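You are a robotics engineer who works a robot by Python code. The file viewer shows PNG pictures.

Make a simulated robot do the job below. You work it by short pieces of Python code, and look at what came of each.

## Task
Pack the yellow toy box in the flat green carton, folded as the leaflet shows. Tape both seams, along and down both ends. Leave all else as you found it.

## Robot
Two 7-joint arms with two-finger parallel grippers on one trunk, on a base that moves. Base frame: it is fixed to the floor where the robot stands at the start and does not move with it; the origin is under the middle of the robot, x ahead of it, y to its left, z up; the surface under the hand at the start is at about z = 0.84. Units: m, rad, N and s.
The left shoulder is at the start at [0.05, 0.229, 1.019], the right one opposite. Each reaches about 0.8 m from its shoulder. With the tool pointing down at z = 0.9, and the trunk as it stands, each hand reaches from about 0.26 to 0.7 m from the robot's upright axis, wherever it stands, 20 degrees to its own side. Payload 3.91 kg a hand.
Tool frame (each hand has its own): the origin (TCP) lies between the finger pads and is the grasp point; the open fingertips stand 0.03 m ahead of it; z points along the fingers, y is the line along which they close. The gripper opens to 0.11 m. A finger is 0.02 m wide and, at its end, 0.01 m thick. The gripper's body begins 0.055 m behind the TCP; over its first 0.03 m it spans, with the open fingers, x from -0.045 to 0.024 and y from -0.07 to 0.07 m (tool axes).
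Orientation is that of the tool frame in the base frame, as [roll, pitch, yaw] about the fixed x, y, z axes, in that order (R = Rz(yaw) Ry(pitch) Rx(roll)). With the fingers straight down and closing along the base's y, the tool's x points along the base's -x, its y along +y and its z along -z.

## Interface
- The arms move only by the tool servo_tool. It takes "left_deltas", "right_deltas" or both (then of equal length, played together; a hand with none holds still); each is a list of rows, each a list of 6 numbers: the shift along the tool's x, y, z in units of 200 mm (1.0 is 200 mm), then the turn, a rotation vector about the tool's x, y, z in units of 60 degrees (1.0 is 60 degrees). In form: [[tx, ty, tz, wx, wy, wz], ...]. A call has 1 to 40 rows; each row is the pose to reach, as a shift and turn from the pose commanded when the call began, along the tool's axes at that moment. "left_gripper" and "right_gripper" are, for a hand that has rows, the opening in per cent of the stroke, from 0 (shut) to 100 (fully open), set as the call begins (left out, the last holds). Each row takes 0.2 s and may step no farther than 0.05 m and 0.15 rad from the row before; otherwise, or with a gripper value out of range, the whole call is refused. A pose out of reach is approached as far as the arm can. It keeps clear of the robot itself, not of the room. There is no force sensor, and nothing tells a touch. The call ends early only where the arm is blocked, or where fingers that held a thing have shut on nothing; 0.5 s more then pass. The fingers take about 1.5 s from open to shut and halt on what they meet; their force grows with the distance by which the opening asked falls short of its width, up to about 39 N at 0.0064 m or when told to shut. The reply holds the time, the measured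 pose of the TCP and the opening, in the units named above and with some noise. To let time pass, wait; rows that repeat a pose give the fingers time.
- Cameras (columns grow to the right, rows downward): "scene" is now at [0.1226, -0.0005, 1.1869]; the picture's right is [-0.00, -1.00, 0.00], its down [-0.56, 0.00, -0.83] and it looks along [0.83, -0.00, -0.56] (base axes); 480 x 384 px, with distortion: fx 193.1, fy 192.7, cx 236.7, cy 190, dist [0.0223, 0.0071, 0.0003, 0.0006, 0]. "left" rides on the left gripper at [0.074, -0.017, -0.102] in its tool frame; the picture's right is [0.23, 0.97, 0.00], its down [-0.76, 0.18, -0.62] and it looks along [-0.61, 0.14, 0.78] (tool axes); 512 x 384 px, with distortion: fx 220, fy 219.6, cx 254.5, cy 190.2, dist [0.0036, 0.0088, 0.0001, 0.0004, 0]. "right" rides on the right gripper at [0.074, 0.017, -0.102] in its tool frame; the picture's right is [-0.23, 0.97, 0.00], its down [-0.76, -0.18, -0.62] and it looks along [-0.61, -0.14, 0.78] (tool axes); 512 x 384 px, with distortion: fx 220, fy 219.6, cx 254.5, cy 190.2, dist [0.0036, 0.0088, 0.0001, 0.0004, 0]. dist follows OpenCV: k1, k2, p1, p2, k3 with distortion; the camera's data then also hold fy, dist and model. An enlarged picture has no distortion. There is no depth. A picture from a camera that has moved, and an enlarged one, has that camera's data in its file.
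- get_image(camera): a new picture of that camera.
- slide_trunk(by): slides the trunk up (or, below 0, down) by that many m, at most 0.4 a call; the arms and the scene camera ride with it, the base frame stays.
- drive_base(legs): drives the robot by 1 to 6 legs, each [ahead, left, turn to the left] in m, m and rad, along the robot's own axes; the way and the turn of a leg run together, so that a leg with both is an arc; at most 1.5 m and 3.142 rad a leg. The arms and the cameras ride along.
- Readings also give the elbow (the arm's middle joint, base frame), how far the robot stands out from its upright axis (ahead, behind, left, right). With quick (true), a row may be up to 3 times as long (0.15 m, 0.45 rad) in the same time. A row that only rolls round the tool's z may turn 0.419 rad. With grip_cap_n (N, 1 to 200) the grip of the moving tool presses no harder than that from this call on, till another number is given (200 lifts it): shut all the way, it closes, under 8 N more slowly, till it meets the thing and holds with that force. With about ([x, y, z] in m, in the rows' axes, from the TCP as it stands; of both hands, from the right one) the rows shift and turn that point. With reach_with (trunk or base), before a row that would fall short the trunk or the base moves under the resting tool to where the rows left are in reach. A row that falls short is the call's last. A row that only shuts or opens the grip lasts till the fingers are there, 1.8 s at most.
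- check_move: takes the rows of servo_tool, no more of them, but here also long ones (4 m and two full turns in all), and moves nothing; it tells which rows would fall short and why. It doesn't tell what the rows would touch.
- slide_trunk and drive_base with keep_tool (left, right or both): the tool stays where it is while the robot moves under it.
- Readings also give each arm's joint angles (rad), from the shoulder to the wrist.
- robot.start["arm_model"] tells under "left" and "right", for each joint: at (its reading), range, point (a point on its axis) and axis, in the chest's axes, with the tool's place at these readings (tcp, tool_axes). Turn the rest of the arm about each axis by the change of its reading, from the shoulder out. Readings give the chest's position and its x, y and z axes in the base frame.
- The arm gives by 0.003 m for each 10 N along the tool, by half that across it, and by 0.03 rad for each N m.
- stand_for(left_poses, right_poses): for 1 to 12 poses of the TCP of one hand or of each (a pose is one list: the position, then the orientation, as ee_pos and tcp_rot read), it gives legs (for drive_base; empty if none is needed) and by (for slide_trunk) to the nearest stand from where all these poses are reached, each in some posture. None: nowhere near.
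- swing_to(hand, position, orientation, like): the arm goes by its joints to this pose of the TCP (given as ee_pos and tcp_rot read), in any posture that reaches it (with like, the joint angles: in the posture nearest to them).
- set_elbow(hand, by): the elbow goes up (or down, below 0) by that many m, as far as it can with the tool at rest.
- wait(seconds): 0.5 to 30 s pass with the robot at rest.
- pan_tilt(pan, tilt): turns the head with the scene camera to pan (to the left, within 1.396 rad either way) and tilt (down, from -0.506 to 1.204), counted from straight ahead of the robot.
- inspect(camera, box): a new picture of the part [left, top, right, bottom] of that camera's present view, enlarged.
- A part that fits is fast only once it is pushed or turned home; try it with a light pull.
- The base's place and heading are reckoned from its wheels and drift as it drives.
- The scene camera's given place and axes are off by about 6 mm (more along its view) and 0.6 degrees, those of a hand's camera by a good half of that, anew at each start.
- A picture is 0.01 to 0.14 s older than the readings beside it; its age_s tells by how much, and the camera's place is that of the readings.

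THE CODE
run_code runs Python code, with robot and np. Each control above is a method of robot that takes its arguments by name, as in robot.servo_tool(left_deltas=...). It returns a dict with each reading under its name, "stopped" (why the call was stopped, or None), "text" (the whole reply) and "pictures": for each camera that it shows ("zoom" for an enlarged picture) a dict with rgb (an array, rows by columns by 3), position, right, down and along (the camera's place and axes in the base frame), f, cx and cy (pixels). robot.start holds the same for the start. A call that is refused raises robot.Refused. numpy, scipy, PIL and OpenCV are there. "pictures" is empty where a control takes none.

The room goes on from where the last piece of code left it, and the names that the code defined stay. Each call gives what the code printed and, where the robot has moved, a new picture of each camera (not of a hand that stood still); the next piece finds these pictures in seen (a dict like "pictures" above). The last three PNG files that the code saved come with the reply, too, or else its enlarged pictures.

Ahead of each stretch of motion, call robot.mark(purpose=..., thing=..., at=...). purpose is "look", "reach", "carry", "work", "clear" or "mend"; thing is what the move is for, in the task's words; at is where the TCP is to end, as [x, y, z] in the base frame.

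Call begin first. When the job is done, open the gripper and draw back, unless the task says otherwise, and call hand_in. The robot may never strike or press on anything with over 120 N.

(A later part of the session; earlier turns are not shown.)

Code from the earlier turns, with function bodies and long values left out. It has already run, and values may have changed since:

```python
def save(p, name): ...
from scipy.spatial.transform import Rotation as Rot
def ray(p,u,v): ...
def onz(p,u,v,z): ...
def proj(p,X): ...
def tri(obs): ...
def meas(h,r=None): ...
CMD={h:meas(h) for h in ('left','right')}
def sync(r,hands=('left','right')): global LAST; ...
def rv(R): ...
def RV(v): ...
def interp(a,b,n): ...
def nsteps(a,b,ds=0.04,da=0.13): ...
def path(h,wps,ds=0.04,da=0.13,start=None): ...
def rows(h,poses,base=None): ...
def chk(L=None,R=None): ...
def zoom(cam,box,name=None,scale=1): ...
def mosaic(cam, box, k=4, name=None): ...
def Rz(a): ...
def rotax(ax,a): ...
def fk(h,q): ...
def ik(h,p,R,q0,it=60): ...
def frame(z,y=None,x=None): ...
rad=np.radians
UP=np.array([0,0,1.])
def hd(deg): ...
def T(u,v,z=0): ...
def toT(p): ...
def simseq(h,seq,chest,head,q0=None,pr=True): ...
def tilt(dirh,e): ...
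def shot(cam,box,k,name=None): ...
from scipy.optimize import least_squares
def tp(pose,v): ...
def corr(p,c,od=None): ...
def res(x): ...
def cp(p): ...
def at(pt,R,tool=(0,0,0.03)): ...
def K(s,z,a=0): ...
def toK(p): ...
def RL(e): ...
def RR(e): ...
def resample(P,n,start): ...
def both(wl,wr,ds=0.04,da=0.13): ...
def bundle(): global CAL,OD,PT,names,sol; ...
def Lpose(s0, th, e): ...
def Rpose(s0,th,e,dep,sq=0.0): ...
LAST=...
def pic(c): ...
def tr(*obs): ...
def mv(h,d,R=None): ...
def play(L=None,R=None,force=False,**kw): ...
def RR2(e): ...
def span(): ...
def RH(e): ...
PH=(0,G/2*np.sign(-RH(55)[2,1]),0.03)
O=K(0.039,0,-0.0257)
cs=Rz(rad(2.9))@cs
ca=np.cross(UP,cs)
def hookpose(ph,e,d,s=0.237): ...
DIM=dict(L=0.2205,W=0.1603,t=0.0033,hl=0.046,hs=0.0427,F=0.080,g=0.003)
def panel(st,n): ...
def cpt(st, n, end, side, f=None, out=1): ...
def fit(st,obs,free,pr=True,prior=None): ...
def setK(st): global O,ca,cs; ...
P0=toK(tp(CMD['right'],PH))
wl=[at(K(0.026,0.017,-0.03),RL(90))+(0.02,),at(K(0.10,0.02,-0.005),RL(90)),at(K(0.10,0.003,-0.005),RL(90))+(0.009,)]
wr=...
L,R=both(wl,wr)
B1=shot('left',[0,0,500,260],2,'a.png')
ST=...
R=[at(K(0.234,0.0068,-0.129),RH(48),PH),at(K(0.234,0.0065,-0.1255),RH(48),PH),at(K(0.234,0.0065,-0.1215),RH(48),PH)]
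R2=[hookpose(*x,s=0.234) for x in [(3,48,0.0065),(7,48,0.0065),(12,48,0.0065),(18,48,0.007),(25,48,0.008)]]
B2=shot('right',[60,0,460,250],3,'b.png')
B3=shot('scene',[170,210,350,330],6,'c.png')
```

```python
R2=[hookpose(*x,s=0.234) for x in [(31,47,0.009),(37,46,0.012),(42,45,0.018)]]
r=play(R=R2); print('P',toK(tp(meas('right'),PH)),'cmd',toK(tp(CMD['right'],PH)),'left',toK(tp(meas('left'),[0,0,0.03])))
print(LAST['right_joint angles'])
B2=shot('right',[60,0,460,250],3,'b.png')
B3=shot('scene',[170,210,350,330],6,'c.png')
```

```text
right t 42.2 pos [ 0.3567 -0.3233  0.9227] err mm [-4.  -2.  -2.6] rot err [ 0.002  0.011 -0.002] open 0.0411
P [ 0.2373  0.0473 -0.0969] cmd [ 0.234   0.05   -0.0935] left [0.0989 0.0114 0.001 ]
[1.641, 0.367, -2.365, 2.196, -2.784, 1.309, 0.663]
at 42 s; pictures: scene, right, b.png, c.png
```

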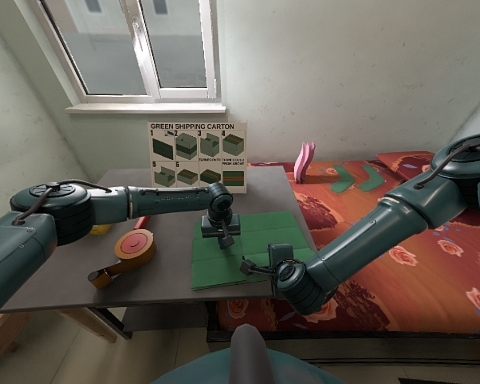

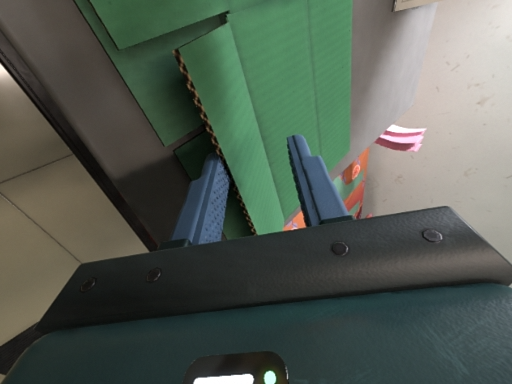

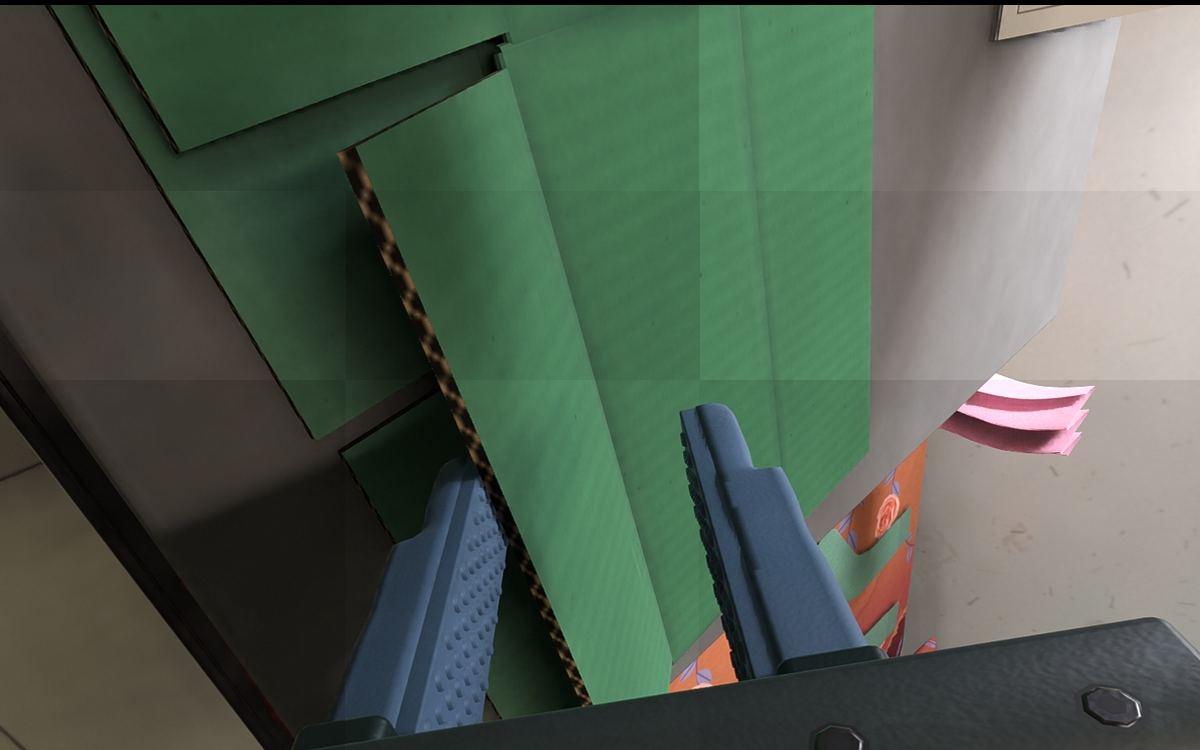

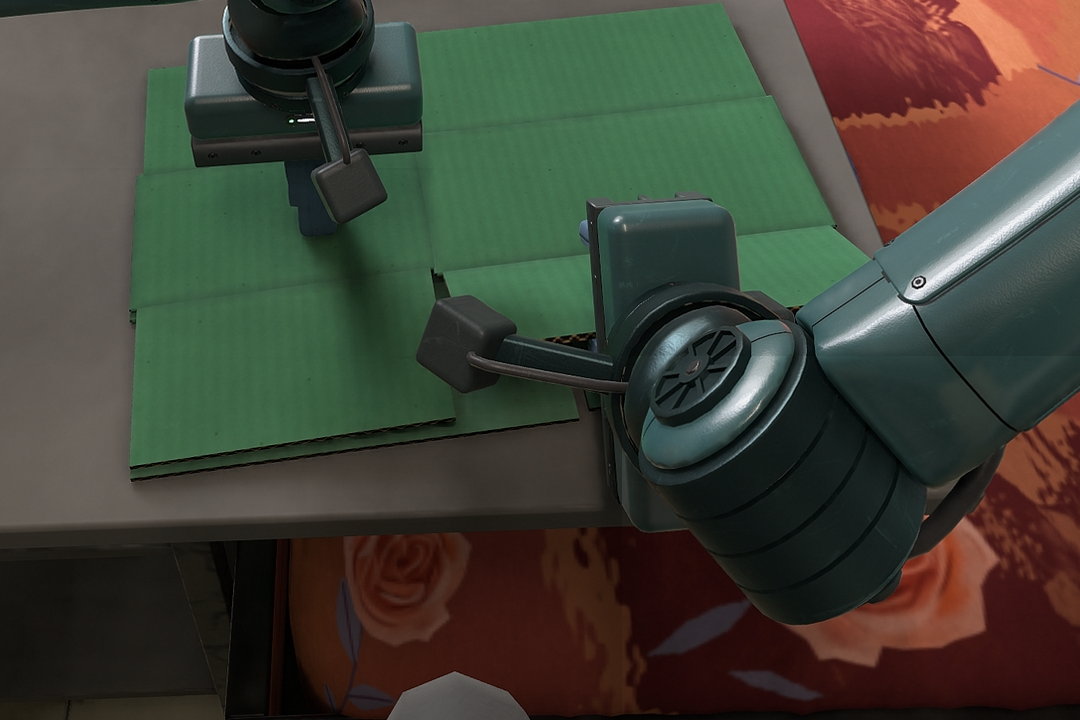

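```python
ST['Bn']=-32
ST=fit(ST,[(B2,181,150,('A',1,'n',1)),(B2,356,146,('B',0,'n',1)),(B2,336,152,('B',0,'n',1,0)),(B2,315,439,('D',0,'n',1,0)),(B2,343,453,('C',1,'n',1,0)),(B2,505,68,('B',0,'n',0)),(B2,869,454,('B',1,'f',1)),(B3,130,466,('A',0,'n',1)),(B3,131,479,('D',1,'n',1,0)),(B3,149,69,('A',0,'f',1)),(B3,722,3,('B',1,'f',1)),(B3,772,96,('B',1,'f')),(B3,836,225,('B',1,'n')),(B3,443,271,('B',0,'n',0)),(B3,578,419,('D',0,'n',1,0)),(B3,454,418,('A',1,'n',1))],['th','Bn'])
setK(ST)
for k in [('A',0,'n'),('A',1,'n'),('B',1,'n'),('D',0,'n',1),('B',0.33,'n',1,0),('C',0.9,'n',1,0),('B',0.33,'n',0,0)]: print(k,toK(cpt(ST,*k)))
print('P',toK(tp(meas('right'),PH)))
L=[mv('left',-UP*0.0035)]
R2=[hookpose(*x,s=0.230) for x in [(40,44,0.015),(42,43,0.02),(42,42,0.028),(42,41,0.036),(42,40,0.043)]]
r=play(L,R2); print('P',toK(tp(meas('right'),PH)),'cmd',toK(tp(CMD['right'],PH)),'left',toK(tp(meas('left'),[0,0,0.03])))
print(LAST['right_joint angles'])
B2=shot('right',[60,0,460,250],3,'b.png')
B3=shot('scene',[170,205,350,325],6,'c.png')
```

```text
res [1.6 0.7 0.6 1.6 1.8 1.1 1.3 0.3 0.9 0.8 0.9 0.8 0.6 0.4 0.9 0.6]
{'th': np.float64(2.0301), 'Bn': np.float64(-33.1629)} p [ 0.5346 -0.1344  0.8419] rpy [   0.044    -0.3133 -106.8631]
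('A', 0, 'n') [-0.0001  0.0054 -0.0427]
('A', 1, 'n') [ 0.16    0.012  -0.0427]
('B', 1, 'n') [ 0.3806  0.0132 -0.046 ]
('D', 0, 'n', 1) [ 0.2175 -0.0006 -0.126 ]
('B', 0.33, 'n', 1, 0) [ 0.2337  0.0531 -0.1139]
('C', 0.9, 'n', 1, 0) [ 0.2389  0.0034 -0.1227]
('B', 0.33, 'n', 0, 0) [ 0.2339  0.0094 -0.0469]
P [ 0.2327  0.0473 -0.1087]
left t 43.5 pos [ 0.502  -0.2293  0.8806] err mm [ 7.3 -2.8 11.1] rot err [-0.014 -0.014  0.006] open 0.0002
right t 43.5 pos [ 0.3866 -0.3308  0.9106] err mm [-1.4 -0.4  0.9] rot err [-0.003  0.017 -0.01 ] open 0.0411
P [ 0.2312  0.0358 -0.075 ] cmd [ 0.23    0.0351 -0.0733] left [ 0.1005  0.0106 -0.0031]
[1.742, 0.183, -2.562, 2.091, -2.857, 1.211, 0.887]
at 43 s; pictures: scene, right, b.png, c.png
```

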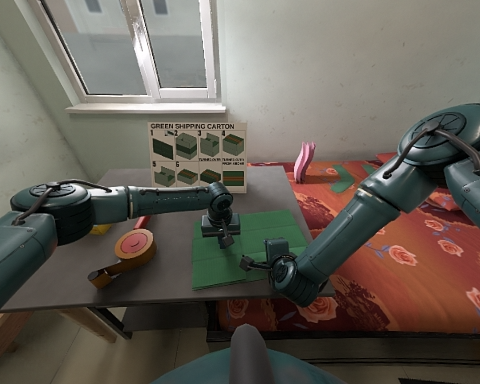

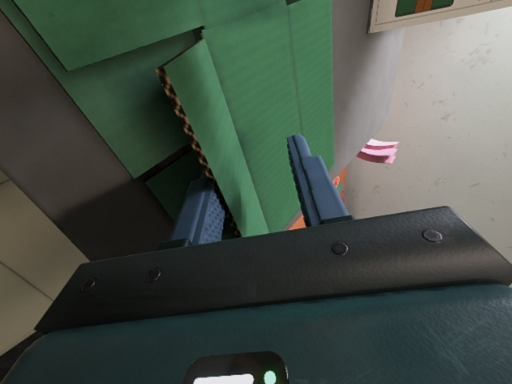

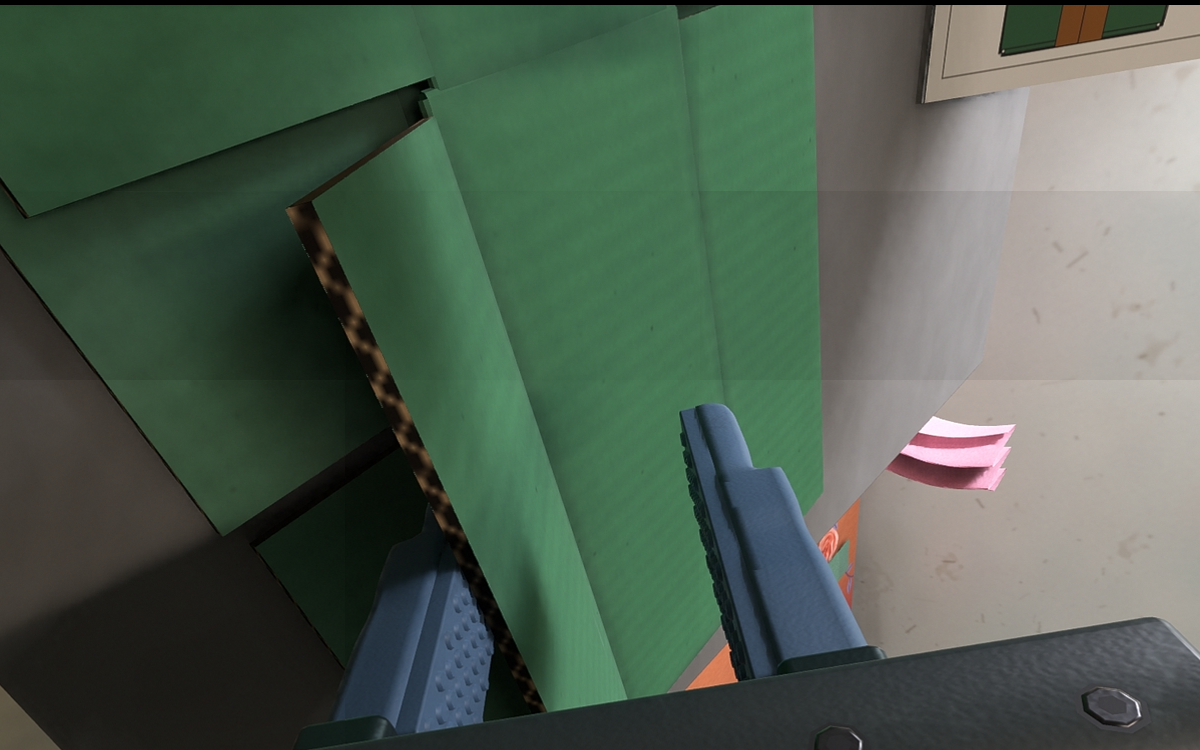

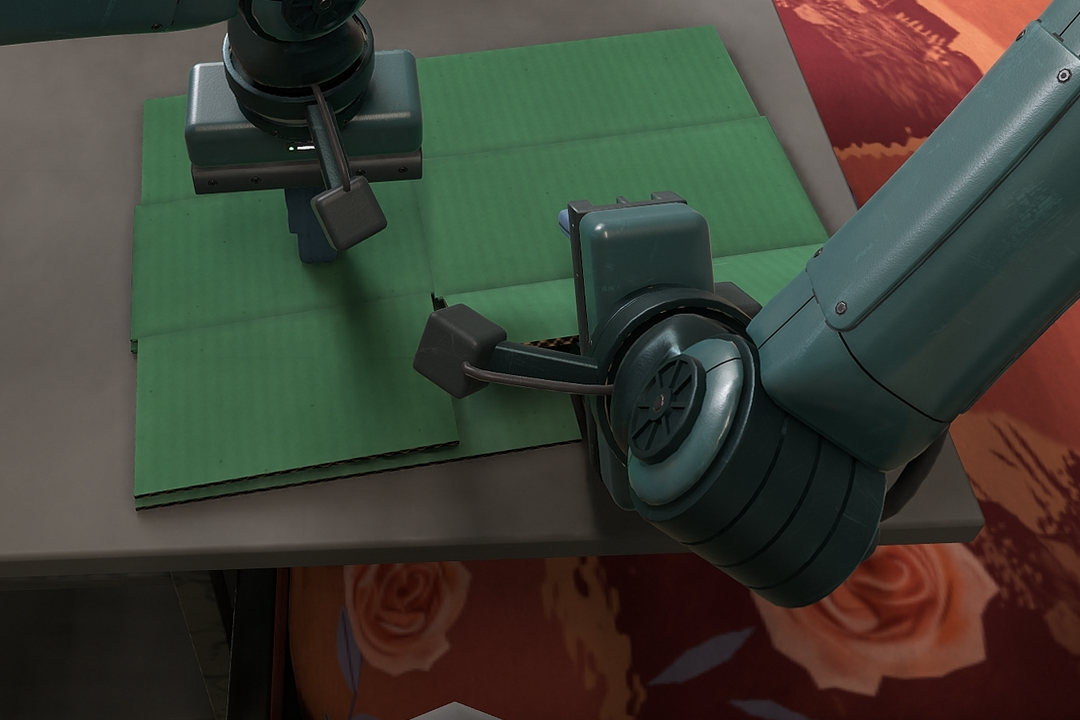

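```python
ST['Bn']=-41
ST=fit(ST,[(B2,29,215,('A',1,'n',1)),(B2,312,201,('B',0,'n',1)),(B2,286,208,('B',0,'n',1,0)),(B2,223,535,('D',0,'n',1,0)),(B2,255,547,('C',1,'n',1,0)),(B2,432,118,('B',0,'n',0)),(B2,823,493,('B',1,'f',1)),(B3,135,495,('A',0,'n',1)),(B3,136,508,('D',1,'n',1,0)),(B3,145,100,('A',0,'f',1)),(B3,714,26,('B',1,'f',1)),(B3,765,116,('B',1,'f')),(B3,458,440,('A',1,'n',1))],['th','Bn'])
setK(ST)
def gripB(ph,psi,s=0.228,r_=0.060,dz=0.,ds=0.,da=0.):
    n=ca*np.sin(rad(ph))+UP*np.cos(rad(ph))
    Rm=RV(n*rad(psi))@RH(ph)
    return (K(s+ds,0.0106+dz,-0.046+da)-tilt(ca,ph)*r_,Rm)
n42=ca*np.sin(rad(42))+UP*np.cos(rad(42))
g=gripB(42,28,s=0.236)
R=path('right',[(g[0]+n42*0.0175,g[1])],da=0.12)
R2=path('right',[g],ds=0.006,start=R[-1])
print(chk(R=R+R2+[gripB(42,28,s=0.236,dz=0.05),gripB(42,28,s=0.236,dz=0.155,ds=-0.16)]))
robot.mark(purpose='reach',thing='long flap of the green carton',at=list(map(float,g[0])))
r=play(R=R); r=play(R=R2+[R2[-1]],rg=0)
print(LAST['right_joint angles'])
L=path('left',[at(K(0.098,0.022,-0.005),RL(90))+(0.012,),at(K(0.012,0.02,-0.033),RL(84)),at(K(0.008,0.008,-0.033),RL(82))+(0.012,)])
robot.mark(purpose='reach',thing='flat green carton',at=list(map(float,L[-1][0])))
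r=play(L); print('left',toK(tp(meas('left'),[0,0,0.03])),LAST['right_opening'])
B1=shot('left',[0,0,500,260],2,'a.png')
B2=shot('right',[60,0,460,250],3,'b.png')
B3=shot('scene',[170,205,350,325],6,'c.png')
```

```text
res [2.4 0.5 0.3 1.2 0.6 1.4 0.6 0.1 0.8 0.3 1.3 1.5 1.1]
{'th': np.float64(1.9615), 'Bn': np.float64(-39.9655)} p [ 0.5336 -0.1342  0.8427] rpy [   0.1147   -0.2716 -105.6252]
right hand would fall short: row 1, 2, 3, 4, 5, 6, 7, 8, 9, 10 (row 1: joint 3, 5 at its end (1 is at the shoulder); short by 0.004 m and 0.105 rad; the last pose is in reach with the trunk moved by -0.1 m; with reach_with the robot looks for a place from which the rows are in reach)
CHECK: right hand would fall short: row 1, 2, 3, 4, 5 (row 1: joint 3, 5 at its end (1 is at the shoulder); short by 0.004 m and 0.105 rad; another posture of the arm reaches the last pose; with reach_with the robot looks for a place from which the rows are in reach)
Traceback (most recent call last):
  File "code33", line 15, in <module>
    r=play(R=R); r=play(R=R2+[R2[-1]],rg=0)
  File "code22", line 13, in play
    if not force: raise RuntimeError('not in reach; nothing moved')
                  ^^^^^^^^^^^^^^^^^^^^^^^^^^^^^^^^^^^^^^^^^^^^^^^^^
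RuntimeError: not in reach; nothing moved
at 43 s; pictures: scene
```

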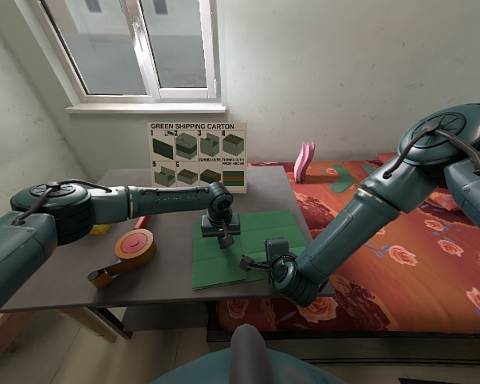

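```python
robot.mark(purpose='reach',thing='long flap of the green carton',at=list(map(float,g[0])))
before=(meas('left'),meas('right'))
r=robot.slide_trunk(by=-0.13,keep_tool='both'); print(r['text']); LAST=r
print((meas('left')[0]-before[0][0])*1000,(meas('right')[0]-before[1][0])*1000)
R=path('right',[(g[0]+n42*0.0175,g[1])],da=0.12)
R2=path('right',[g],ds=0.006,start=R[-1])
print(chk(R=R+R2+[gripB(42,28,s=0.236,dz=0.05),gripB(42,28,s=0.236,dz=0.155,ds=-0.16)]))
```

```text
time: 43.9
left_ee_pos: [0.502, -0.2293, 0.8806]
left_tcp_rot: [-3.133, 0.018, 2.798]
left_opening: 0.0002
left_joint angles: [1.354, 0.267, -1.801, 1.304, 1.426, -1.229, 1.161]
left_elbow: [0.4607, 0.0505, 1.1701]
right_ee_pos: [0.3882, -0.3314, 0.9098]
right_tcp_rot: [2.282, 0.01, 1.265]
right_opening: 0.041
right_joint angles: [1.738, 0.182, -2.562, 2.089, -2.859, 1.215, 0.888]
right_elbow: [0.2383, -0.4656, 1.275]
right hand out of reach, approached as far as the arm can: row 1
trunk travel left (down, up): [-0.459, 0.044]
robot x, y, heading: [0.0291, -0.0666, -0.415]
stands out: [0.543, 0.295, 0.36, 0.338]
chest position: [0.0237, -0.0721, 1.2392]
chest axes: [[0.9145, -0.4046, 0.0013], [0.4046, 0.9145, 0.0001], [-0.0013, 0.0005, 1.0]]
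head pan, tilt: [-0.002, 0.681]
[0. 0. 0.] [ 1.6 -0.6 -0.8]
right hand would fall short: row 1, 2, 3, 4, 5, 6, 7, 8, 9, 10 (row 1: joint 3, 5 at its end (1 is at the shoulder); short by 0.003 m and 0.087 rad; the last pose is in reach with the trunk moved by -0.1 m; with reach_with the robot looks for a place from which the rows are in reach)
at 44 s; pictures: scene
```

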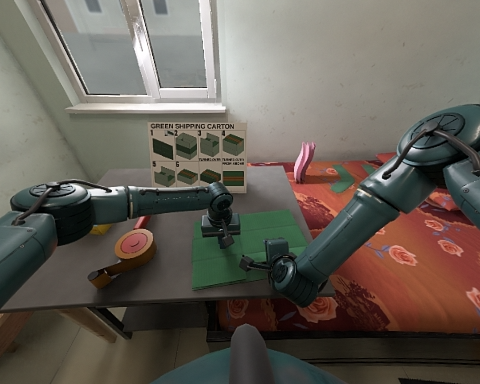

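```python
for ph,psi in [(42,0),(45,0),(45,10),(45,20),(48,20),(48,28),(52,28),(56,30),(42,-20)]:
    g=gripB(ph,psi,s=0.228+psi*0.0003)
    print(ph,psi,chk(R=path('right',[g,gripB(ph,psi,s=0.236,dz=0.05),gripB(ph,psi,s=0.236,dz=0.155,ds=-0.16)]))[:200])
ch=np.array(LAST['chest position']); hh=LAST['robot x, y, heading'][2]
for dz in (0,-0.05,-0.1,-0.2):
    simseq('right',[('now %.2f'%dz,)+CMD['right'],('yaw',)+gripB(42,28,s=0.236)],ch+UP*dz,hh)
```

```text
42 0 right hand would fall short: row 7, 8 (row 7: the arm would meet the other arm; short by 0.02 m and 0.0 rad; the last pose is in reach with the trunk moved by -0.1 m; with reach_with the robot looks f
45 0 right hand would fall short: row 7, 8 (row 7: the arm would meet the other arm; short by 0.023 m and 0.0 rad; the last pose is in reach with the trunk moved by -0.1 m; with reach_with the robot looks 
45 10 right hand would fall short: row 1, 2, 3, 4, 8, 9 (row 1: joint 3, 5 at its end (1 is at the shoulder); short by 0.008 m and 0.087 rad; the last pose is in reach with the trunk moved by -0.1 m; with r
45 20 right hand would fall short: row 1, 2, 3, 4, 5, 6, 7, 9, 10 (row 1: joint 3, 5 at its end (1 is at the shoulder); short by 0.006 m and 0.122 rad; the last pose is in reach with the trunk moved by -0.1
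48 20 right hand would fall short: row 1, 2, 3, 4, 5, 6, 7, 10, 11 (row 1: joint 3, 5 at its end (1 is at the shoulder); short by 0.004 m and 0.087 rad; the last pose is in reach with the trunk moved by -0.
48 28 right hand would fall short: row 1, 2, 3, 4, 5, 6, 7, 8, 9, 11, 12 (row 1: joint 3, 5 at its end (1 is at the shoulder); short by 0.004 m and 0.087 rad; the last pose is in reach with the trunk moved 
52 28 right hand would fall short: row 1, 2, 3, 4, 5, 6, 7, 11, 12 (row 1: joint 3, 5 at its end (1 is at the shoulder); short by 0.004 m and 0.087 rad; the last pose is in reach with the trunk moved by -0.
56 30 right hand would fall short: row 1, 2, 3, 4, 5, 6, 7, 11, 12 (row 1: joint 3, 5 at its end (1 is at the shoulder); short by 0.003 m and 0.105 rad; the last pose is in reach with the trunk moved by -0.
42 -20 right hand would fall short: row 9, 10 (row 9: the arm would meet the other arm; short by 0.008 m and 0.0 rad; the last pose is in reach with the trunk moved by -0.1 m; with reach_with the robot looks
right now 0.00     q [ 1.48  0.46 -2.26  2.09 -2.86  1.3   0.51] err 0.039/0.039 margin 0.00/0.00 elbow [ 0.37 -0.42  0.36] wrist [ 0.34 -0.17  0.19]
right yaw          q [ 0.15  0.65 -0.66  2.   -2.56  0.73 -1.15] err 0.000/0.087 margin 0.30/0.00 elbow [ 0.14 -0.47  0.15] wrist [ 0.37 -0.27  0.16]
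right now -0.05    q [ 1.48  0.57 -2.08  2.19 -2.86  1.35  0.33] err 0.009/0.009 margin 0.00/0.00 elbow [ 0.36 -0.45  0.31] wrist [ 0.34 -0.17  0.19]
right yaw          q [ 0.33  0.78 -0.8   2.12 -2.57  0.79 -0.92] err 0.000/0.041 margin 0.30/0.00 elbow [ 0.17 -0.5   0.14] wrist [ 0.37 -0.27  0.16]
right now -0.10    q [ 1.49  0.63 -1.91  2.28 -2.77  1.42  0.19] err 0.000/0.005 margin 0.10/0.00 elbow [ 0.35 -0.46  0.27] wrist [ 0.34 -0.17  0.19]
right yaw          q [ 0.57  0.89 -0.95  2.22 -2.52  0.83 -0.73] err 0.000/0.000 margin 0.29/0.03 elbow [ 0.21 -0.52  0.13] wrist [ 0.37 -0.27  0.16]
right now -0.20    q [ 1.75  0.66 -1.78  2.35 -2.42  1.45  0.12] err 0.000/0.003 margin 0.16/0.00 elbow [ 0.34 -0.47  0.24] wrist [ 0.34 -0.17  0.19]
right yaw          q [ 1.1   1.01 -1.2   2.33 -2.28  0.91 -0.53] err 0.000/0.000 margin 0.19/0.14 elbow [ 0.25 -0.55  0.12] wrist [ 0.37 -0.27  0.16]
at 44 s; pictures: scene
```

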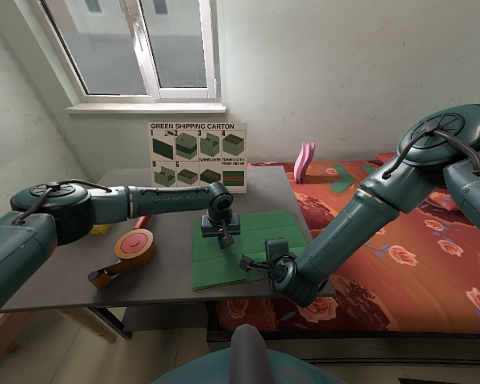

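```python
PHI=44; SG=0.226
g=gripB(PHI,0,s=SG)
R2=path('right',[g],ds=0.006)
robot.mark(purpose='reach',thing='long flap of the green carton',at=list(map(float,g[0])))
r=play(R=R2+[R2[-1]],rg=0)
print(LAST['right_joint angles'],'left',toK(tp(meas('left'),[0,0,0.03])))
L=path('left',[at(K(0.098,0.022,-0.005),RL(90))+(0.012,),at(K(0.012,0.02,-0.033),RL(84))])
robot.mark(purpose='reach',thing='flat green carton',at=list(map(float,L[-1][0])))
r=play(L); print('left',toK(tp(meas('left'),[0,0,0.03])),LAST['right_opening'])
B1=shot('left',[0,0,500,260],2,'a.png')
B2=shot('right',[60,0,460,250],3,'b.png')
B3=shot('scene',[170,205,350,325],6,'c.png')
```

```text
right t 44.9 pos [ 0.3844 -0.3296  0.8959] err mm [-2.5 -1.7  3.6] rot err [-0.01   0.003 -0.008] open 0.0026
[1.677, 0.253, -2.505, 2.063, -2.857, 1.168, 0.77] left [ 0.1006  0.0106 -0.0043]
left t 46.4 pos [ 0.5022 -0.1346  0.8898] err mm [ 2.8 -0.7 -0. ] rot err [-0.001 -0.001 -0.002] open 0.0002
left [ 0.012   0.02   -0.0301] 0.0025
at 46 s; pictures: scene, right, left, a.png, b.png, c.png
```

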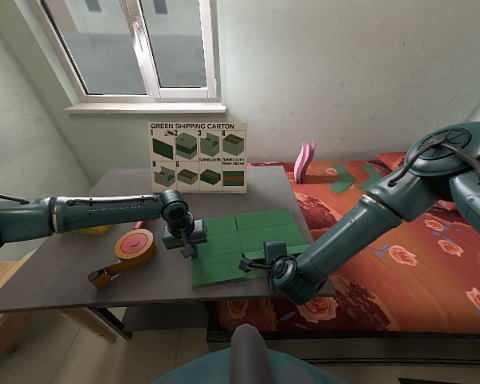

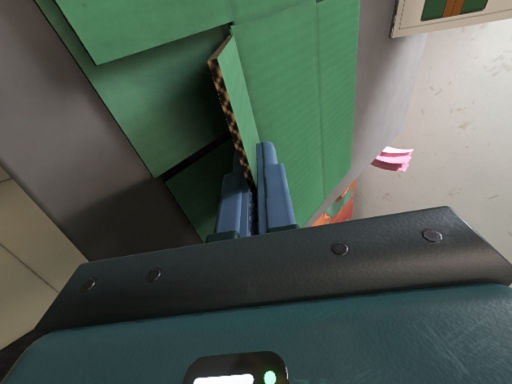

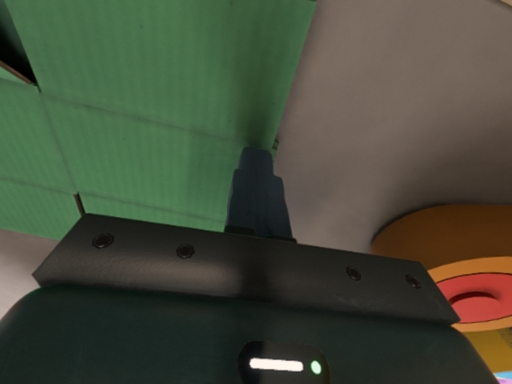

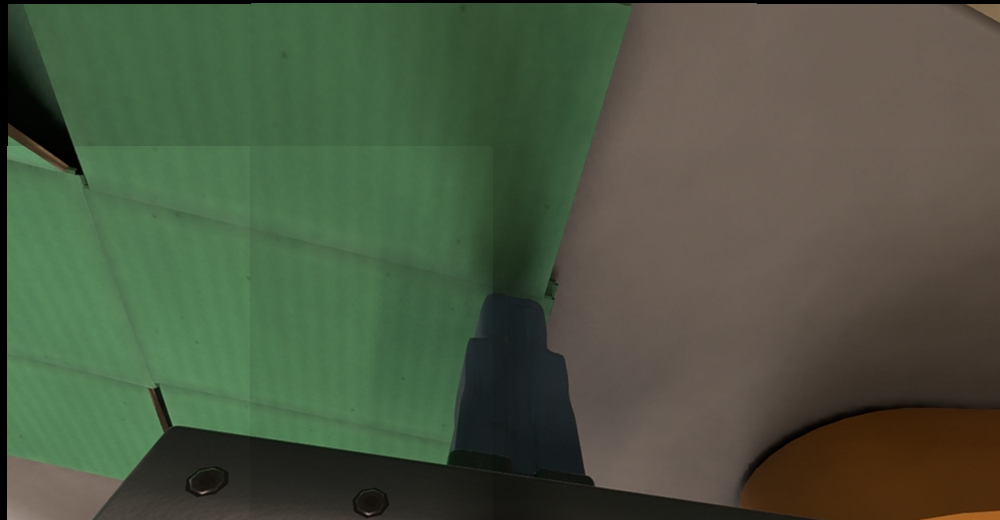

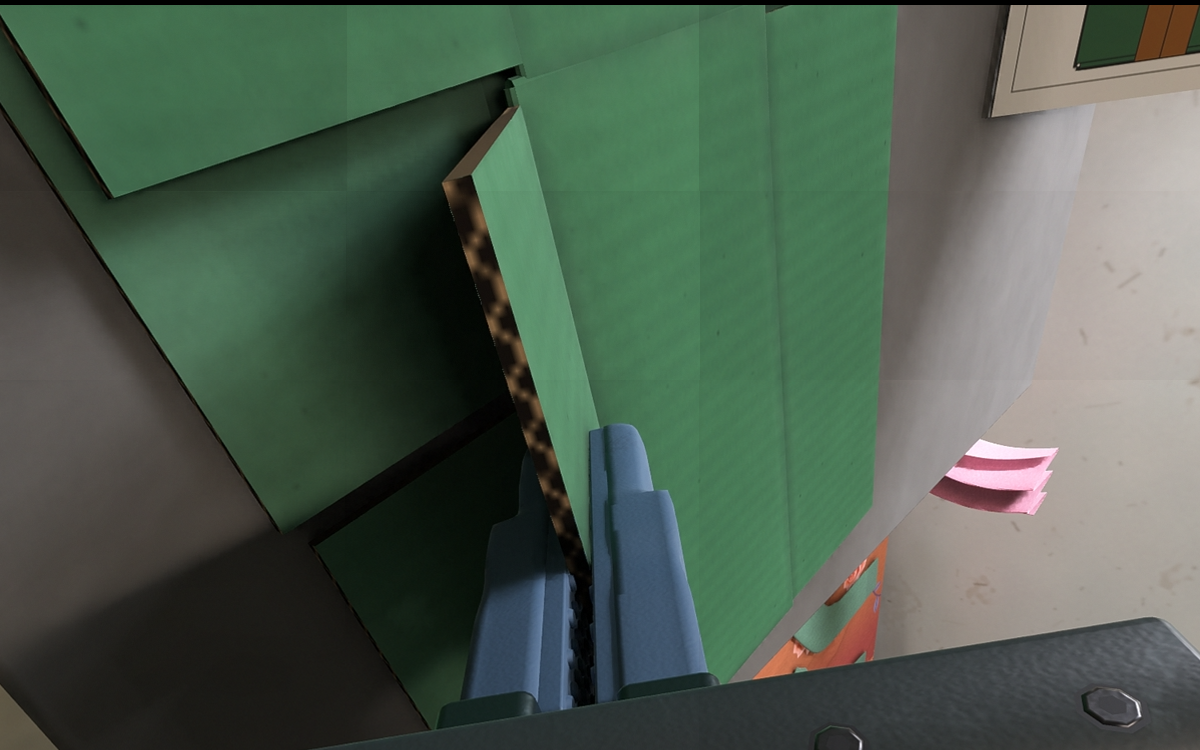

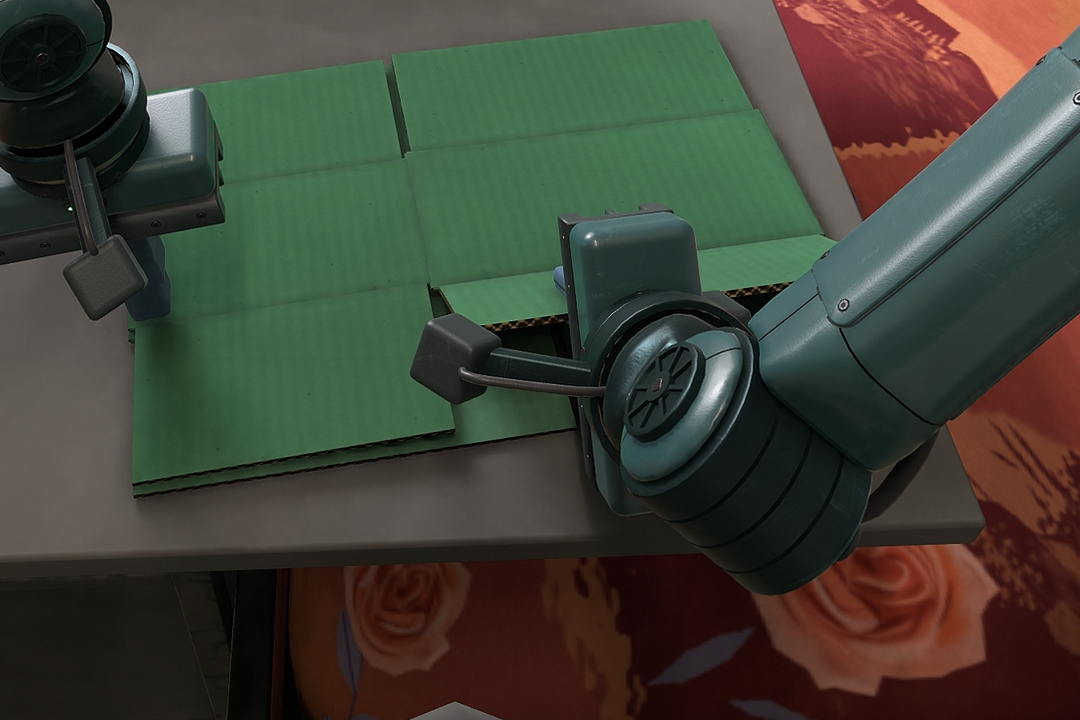

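```python
Wd=DIM['W']; Ld=DIM['L']
def Rarc(th,ds=0,da=0,dz=0): return gripB(PHI,0,s=SG,dz=Wd*(np.sin(rad(th))-np.sin(rad(2)))+dz,ds=Wd*(np.cos(rad(th))-1)+ds,da=da)
def Lceil(th,e,r_=0.008,off=0.004,a=-0.033):
    d=np.array([np.cos(rad(th)),np.sin(rad(th))]); n=np.array([-d[1],d[0]]); p=np.array([0,0.0035])+d*r_+n*off
    return at(K(p[0],p[1],a),RL(e))
ths=[3,5,8,12,17,22]
L=[Lceil(t,88-t*0.8) for t in ths]; R=[Rarc(t) for t in ths]
robot.mark(purpose='work',thing='flat green carton',at=list(map(float,R[-1][0])))
r=play(L,R); print('left',toK(tp(meas('left'),[0,0,0.03])))
B1=shot('left',[0,0,500,260],2,'a.png')
B2=shot('right',[60,0,460,250],3,'b.png')
B3=shot('scene',[170,195,350,315],6,'c.png')
```

```text
left t 48.0 pos [ 0.5057 -0.1215  0.8785] err mm [ 2.8 -0.2  0. ] rot err [-0.006  0.002 -0.005] open 0.0002
right t 48.0 pos [ 0.3916 -0.3183  0.9467] err mm [ 1.6 -1.7 -0. ] rot err [-0.013  0.006 -0.016] open 0.0025
left [ 0.0055  0.0103 -0.0304]
at 48 s; pictures: scene, right, left, a.png, b.png, c.png
```

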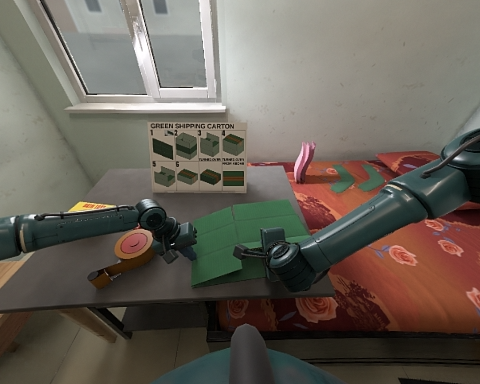

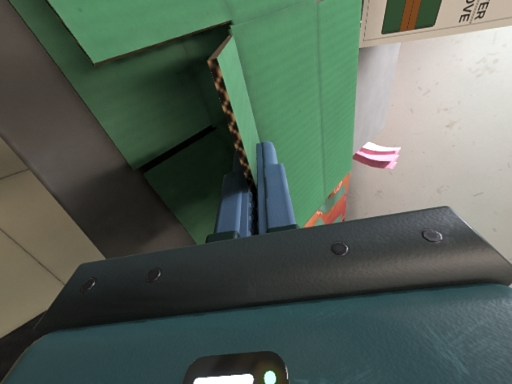

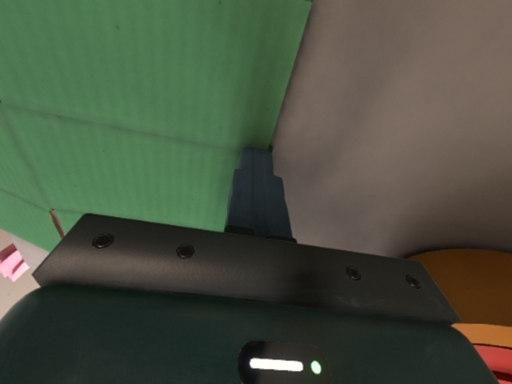

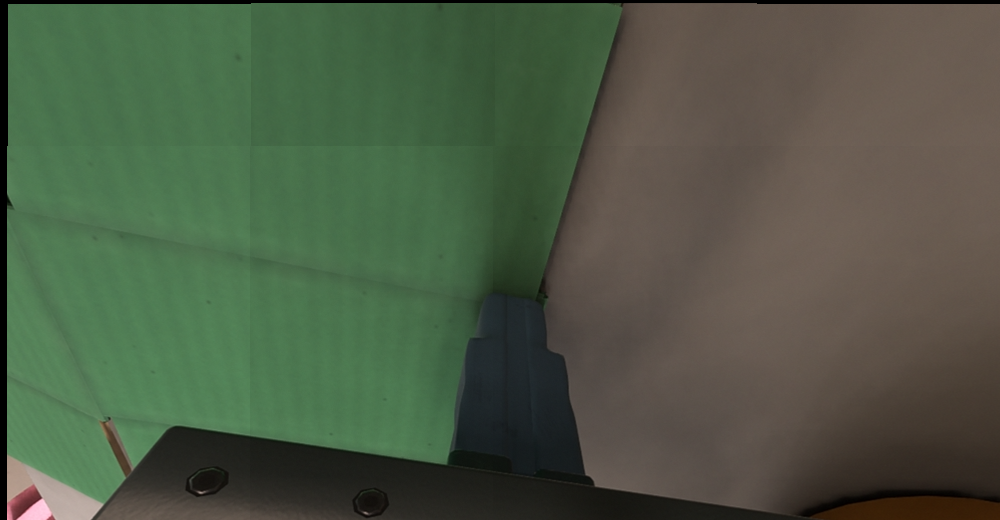

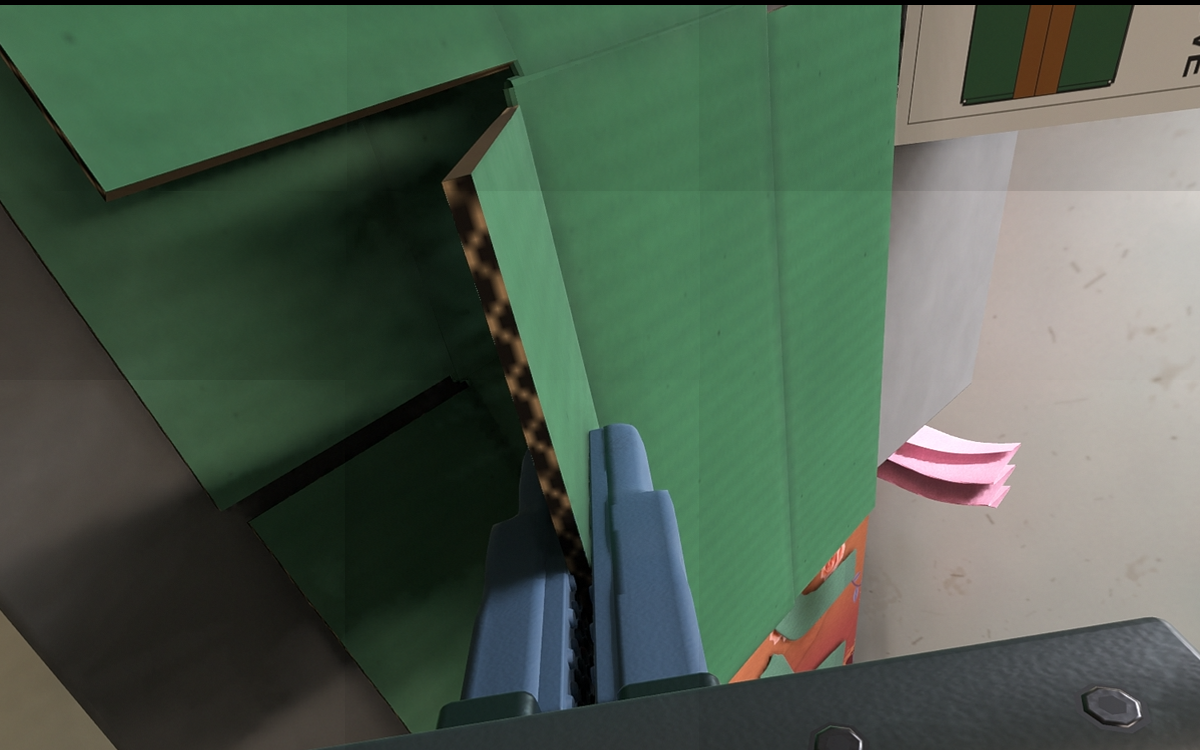

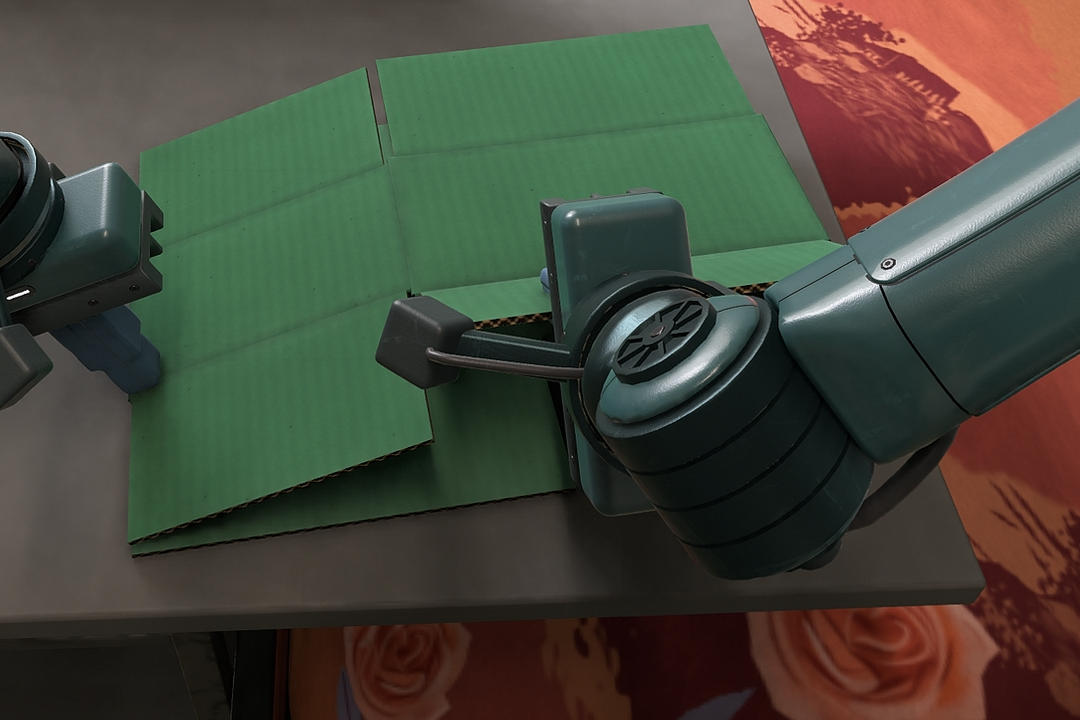

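```python
def Llead(th,e,ds=0,r_=0.015,off=0.004,a=-0.033):
    d=np.array([np.cos(rad(th)),np.sin(rad(th))]); n=np.array([-d[1],d[0]]); p=np.array([0,0.0035])+d*r_+n*off
    return at(K(p[0]+ds,p[1],a),RL(e),(0,-0.007,0.03))
sch=[(29,64,0.005),(37,58,0.012),(45,52,0.02),(54,47,0.028),(63,44,0.036),(72,43,0.044),(81,43,0.051),(90,43,0.056),(99,43,0.06)]
L=[Llead(t,e,d) for t,e,d in sch]; R=[Rarc(t,ds=d,dz=0.001) for t,e,d in sch]
robot.mark(purpose='work',thing='flat green carton',at=list(map(float,R[-1][0])))
r=play(L,R); print(LAST['right_joint angles'])
B3=shot('scene',[150,170,350,315],5,'a.png')
L=path('left',[mv('left',-cs*0.04+UP*0.012)],ds=0.015)
robot.mark(purpose='clear',thing='flat green carton',at=list(map(float,L[-1][0])))
r=play(L)
B1=shot('left',[0,0,500,260],2,'b.png')
B3=shot('scene',[150,170,350,315],5,'c.png')
```

```text
left t 50.3 pos [ 0.4975 -0.1483  0.8715] err mm [ 2.9  3.  -1.5] rot err [ 0.     0.002 -0.001] open 0.0002
right t 50.3 pos [ 0.4243 -0.2057  1.0481] err mm [3.7 1.4 2.1] rot err [-0.01   0.001 -0.007] open 0.0025
[1.855, 0.086, -2.0, 2.065, -2.299, 1.374, 0.471]
left t 51.3 pos [ 0.5086 -0.1136  0.8822] err mm [ 3.3 -0.8 -2.8] rot err [-0.002  0.008 -0.003] open 0.0002
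at 51 s; pictures: scene, right, left, a.png, b.png, c.png
```

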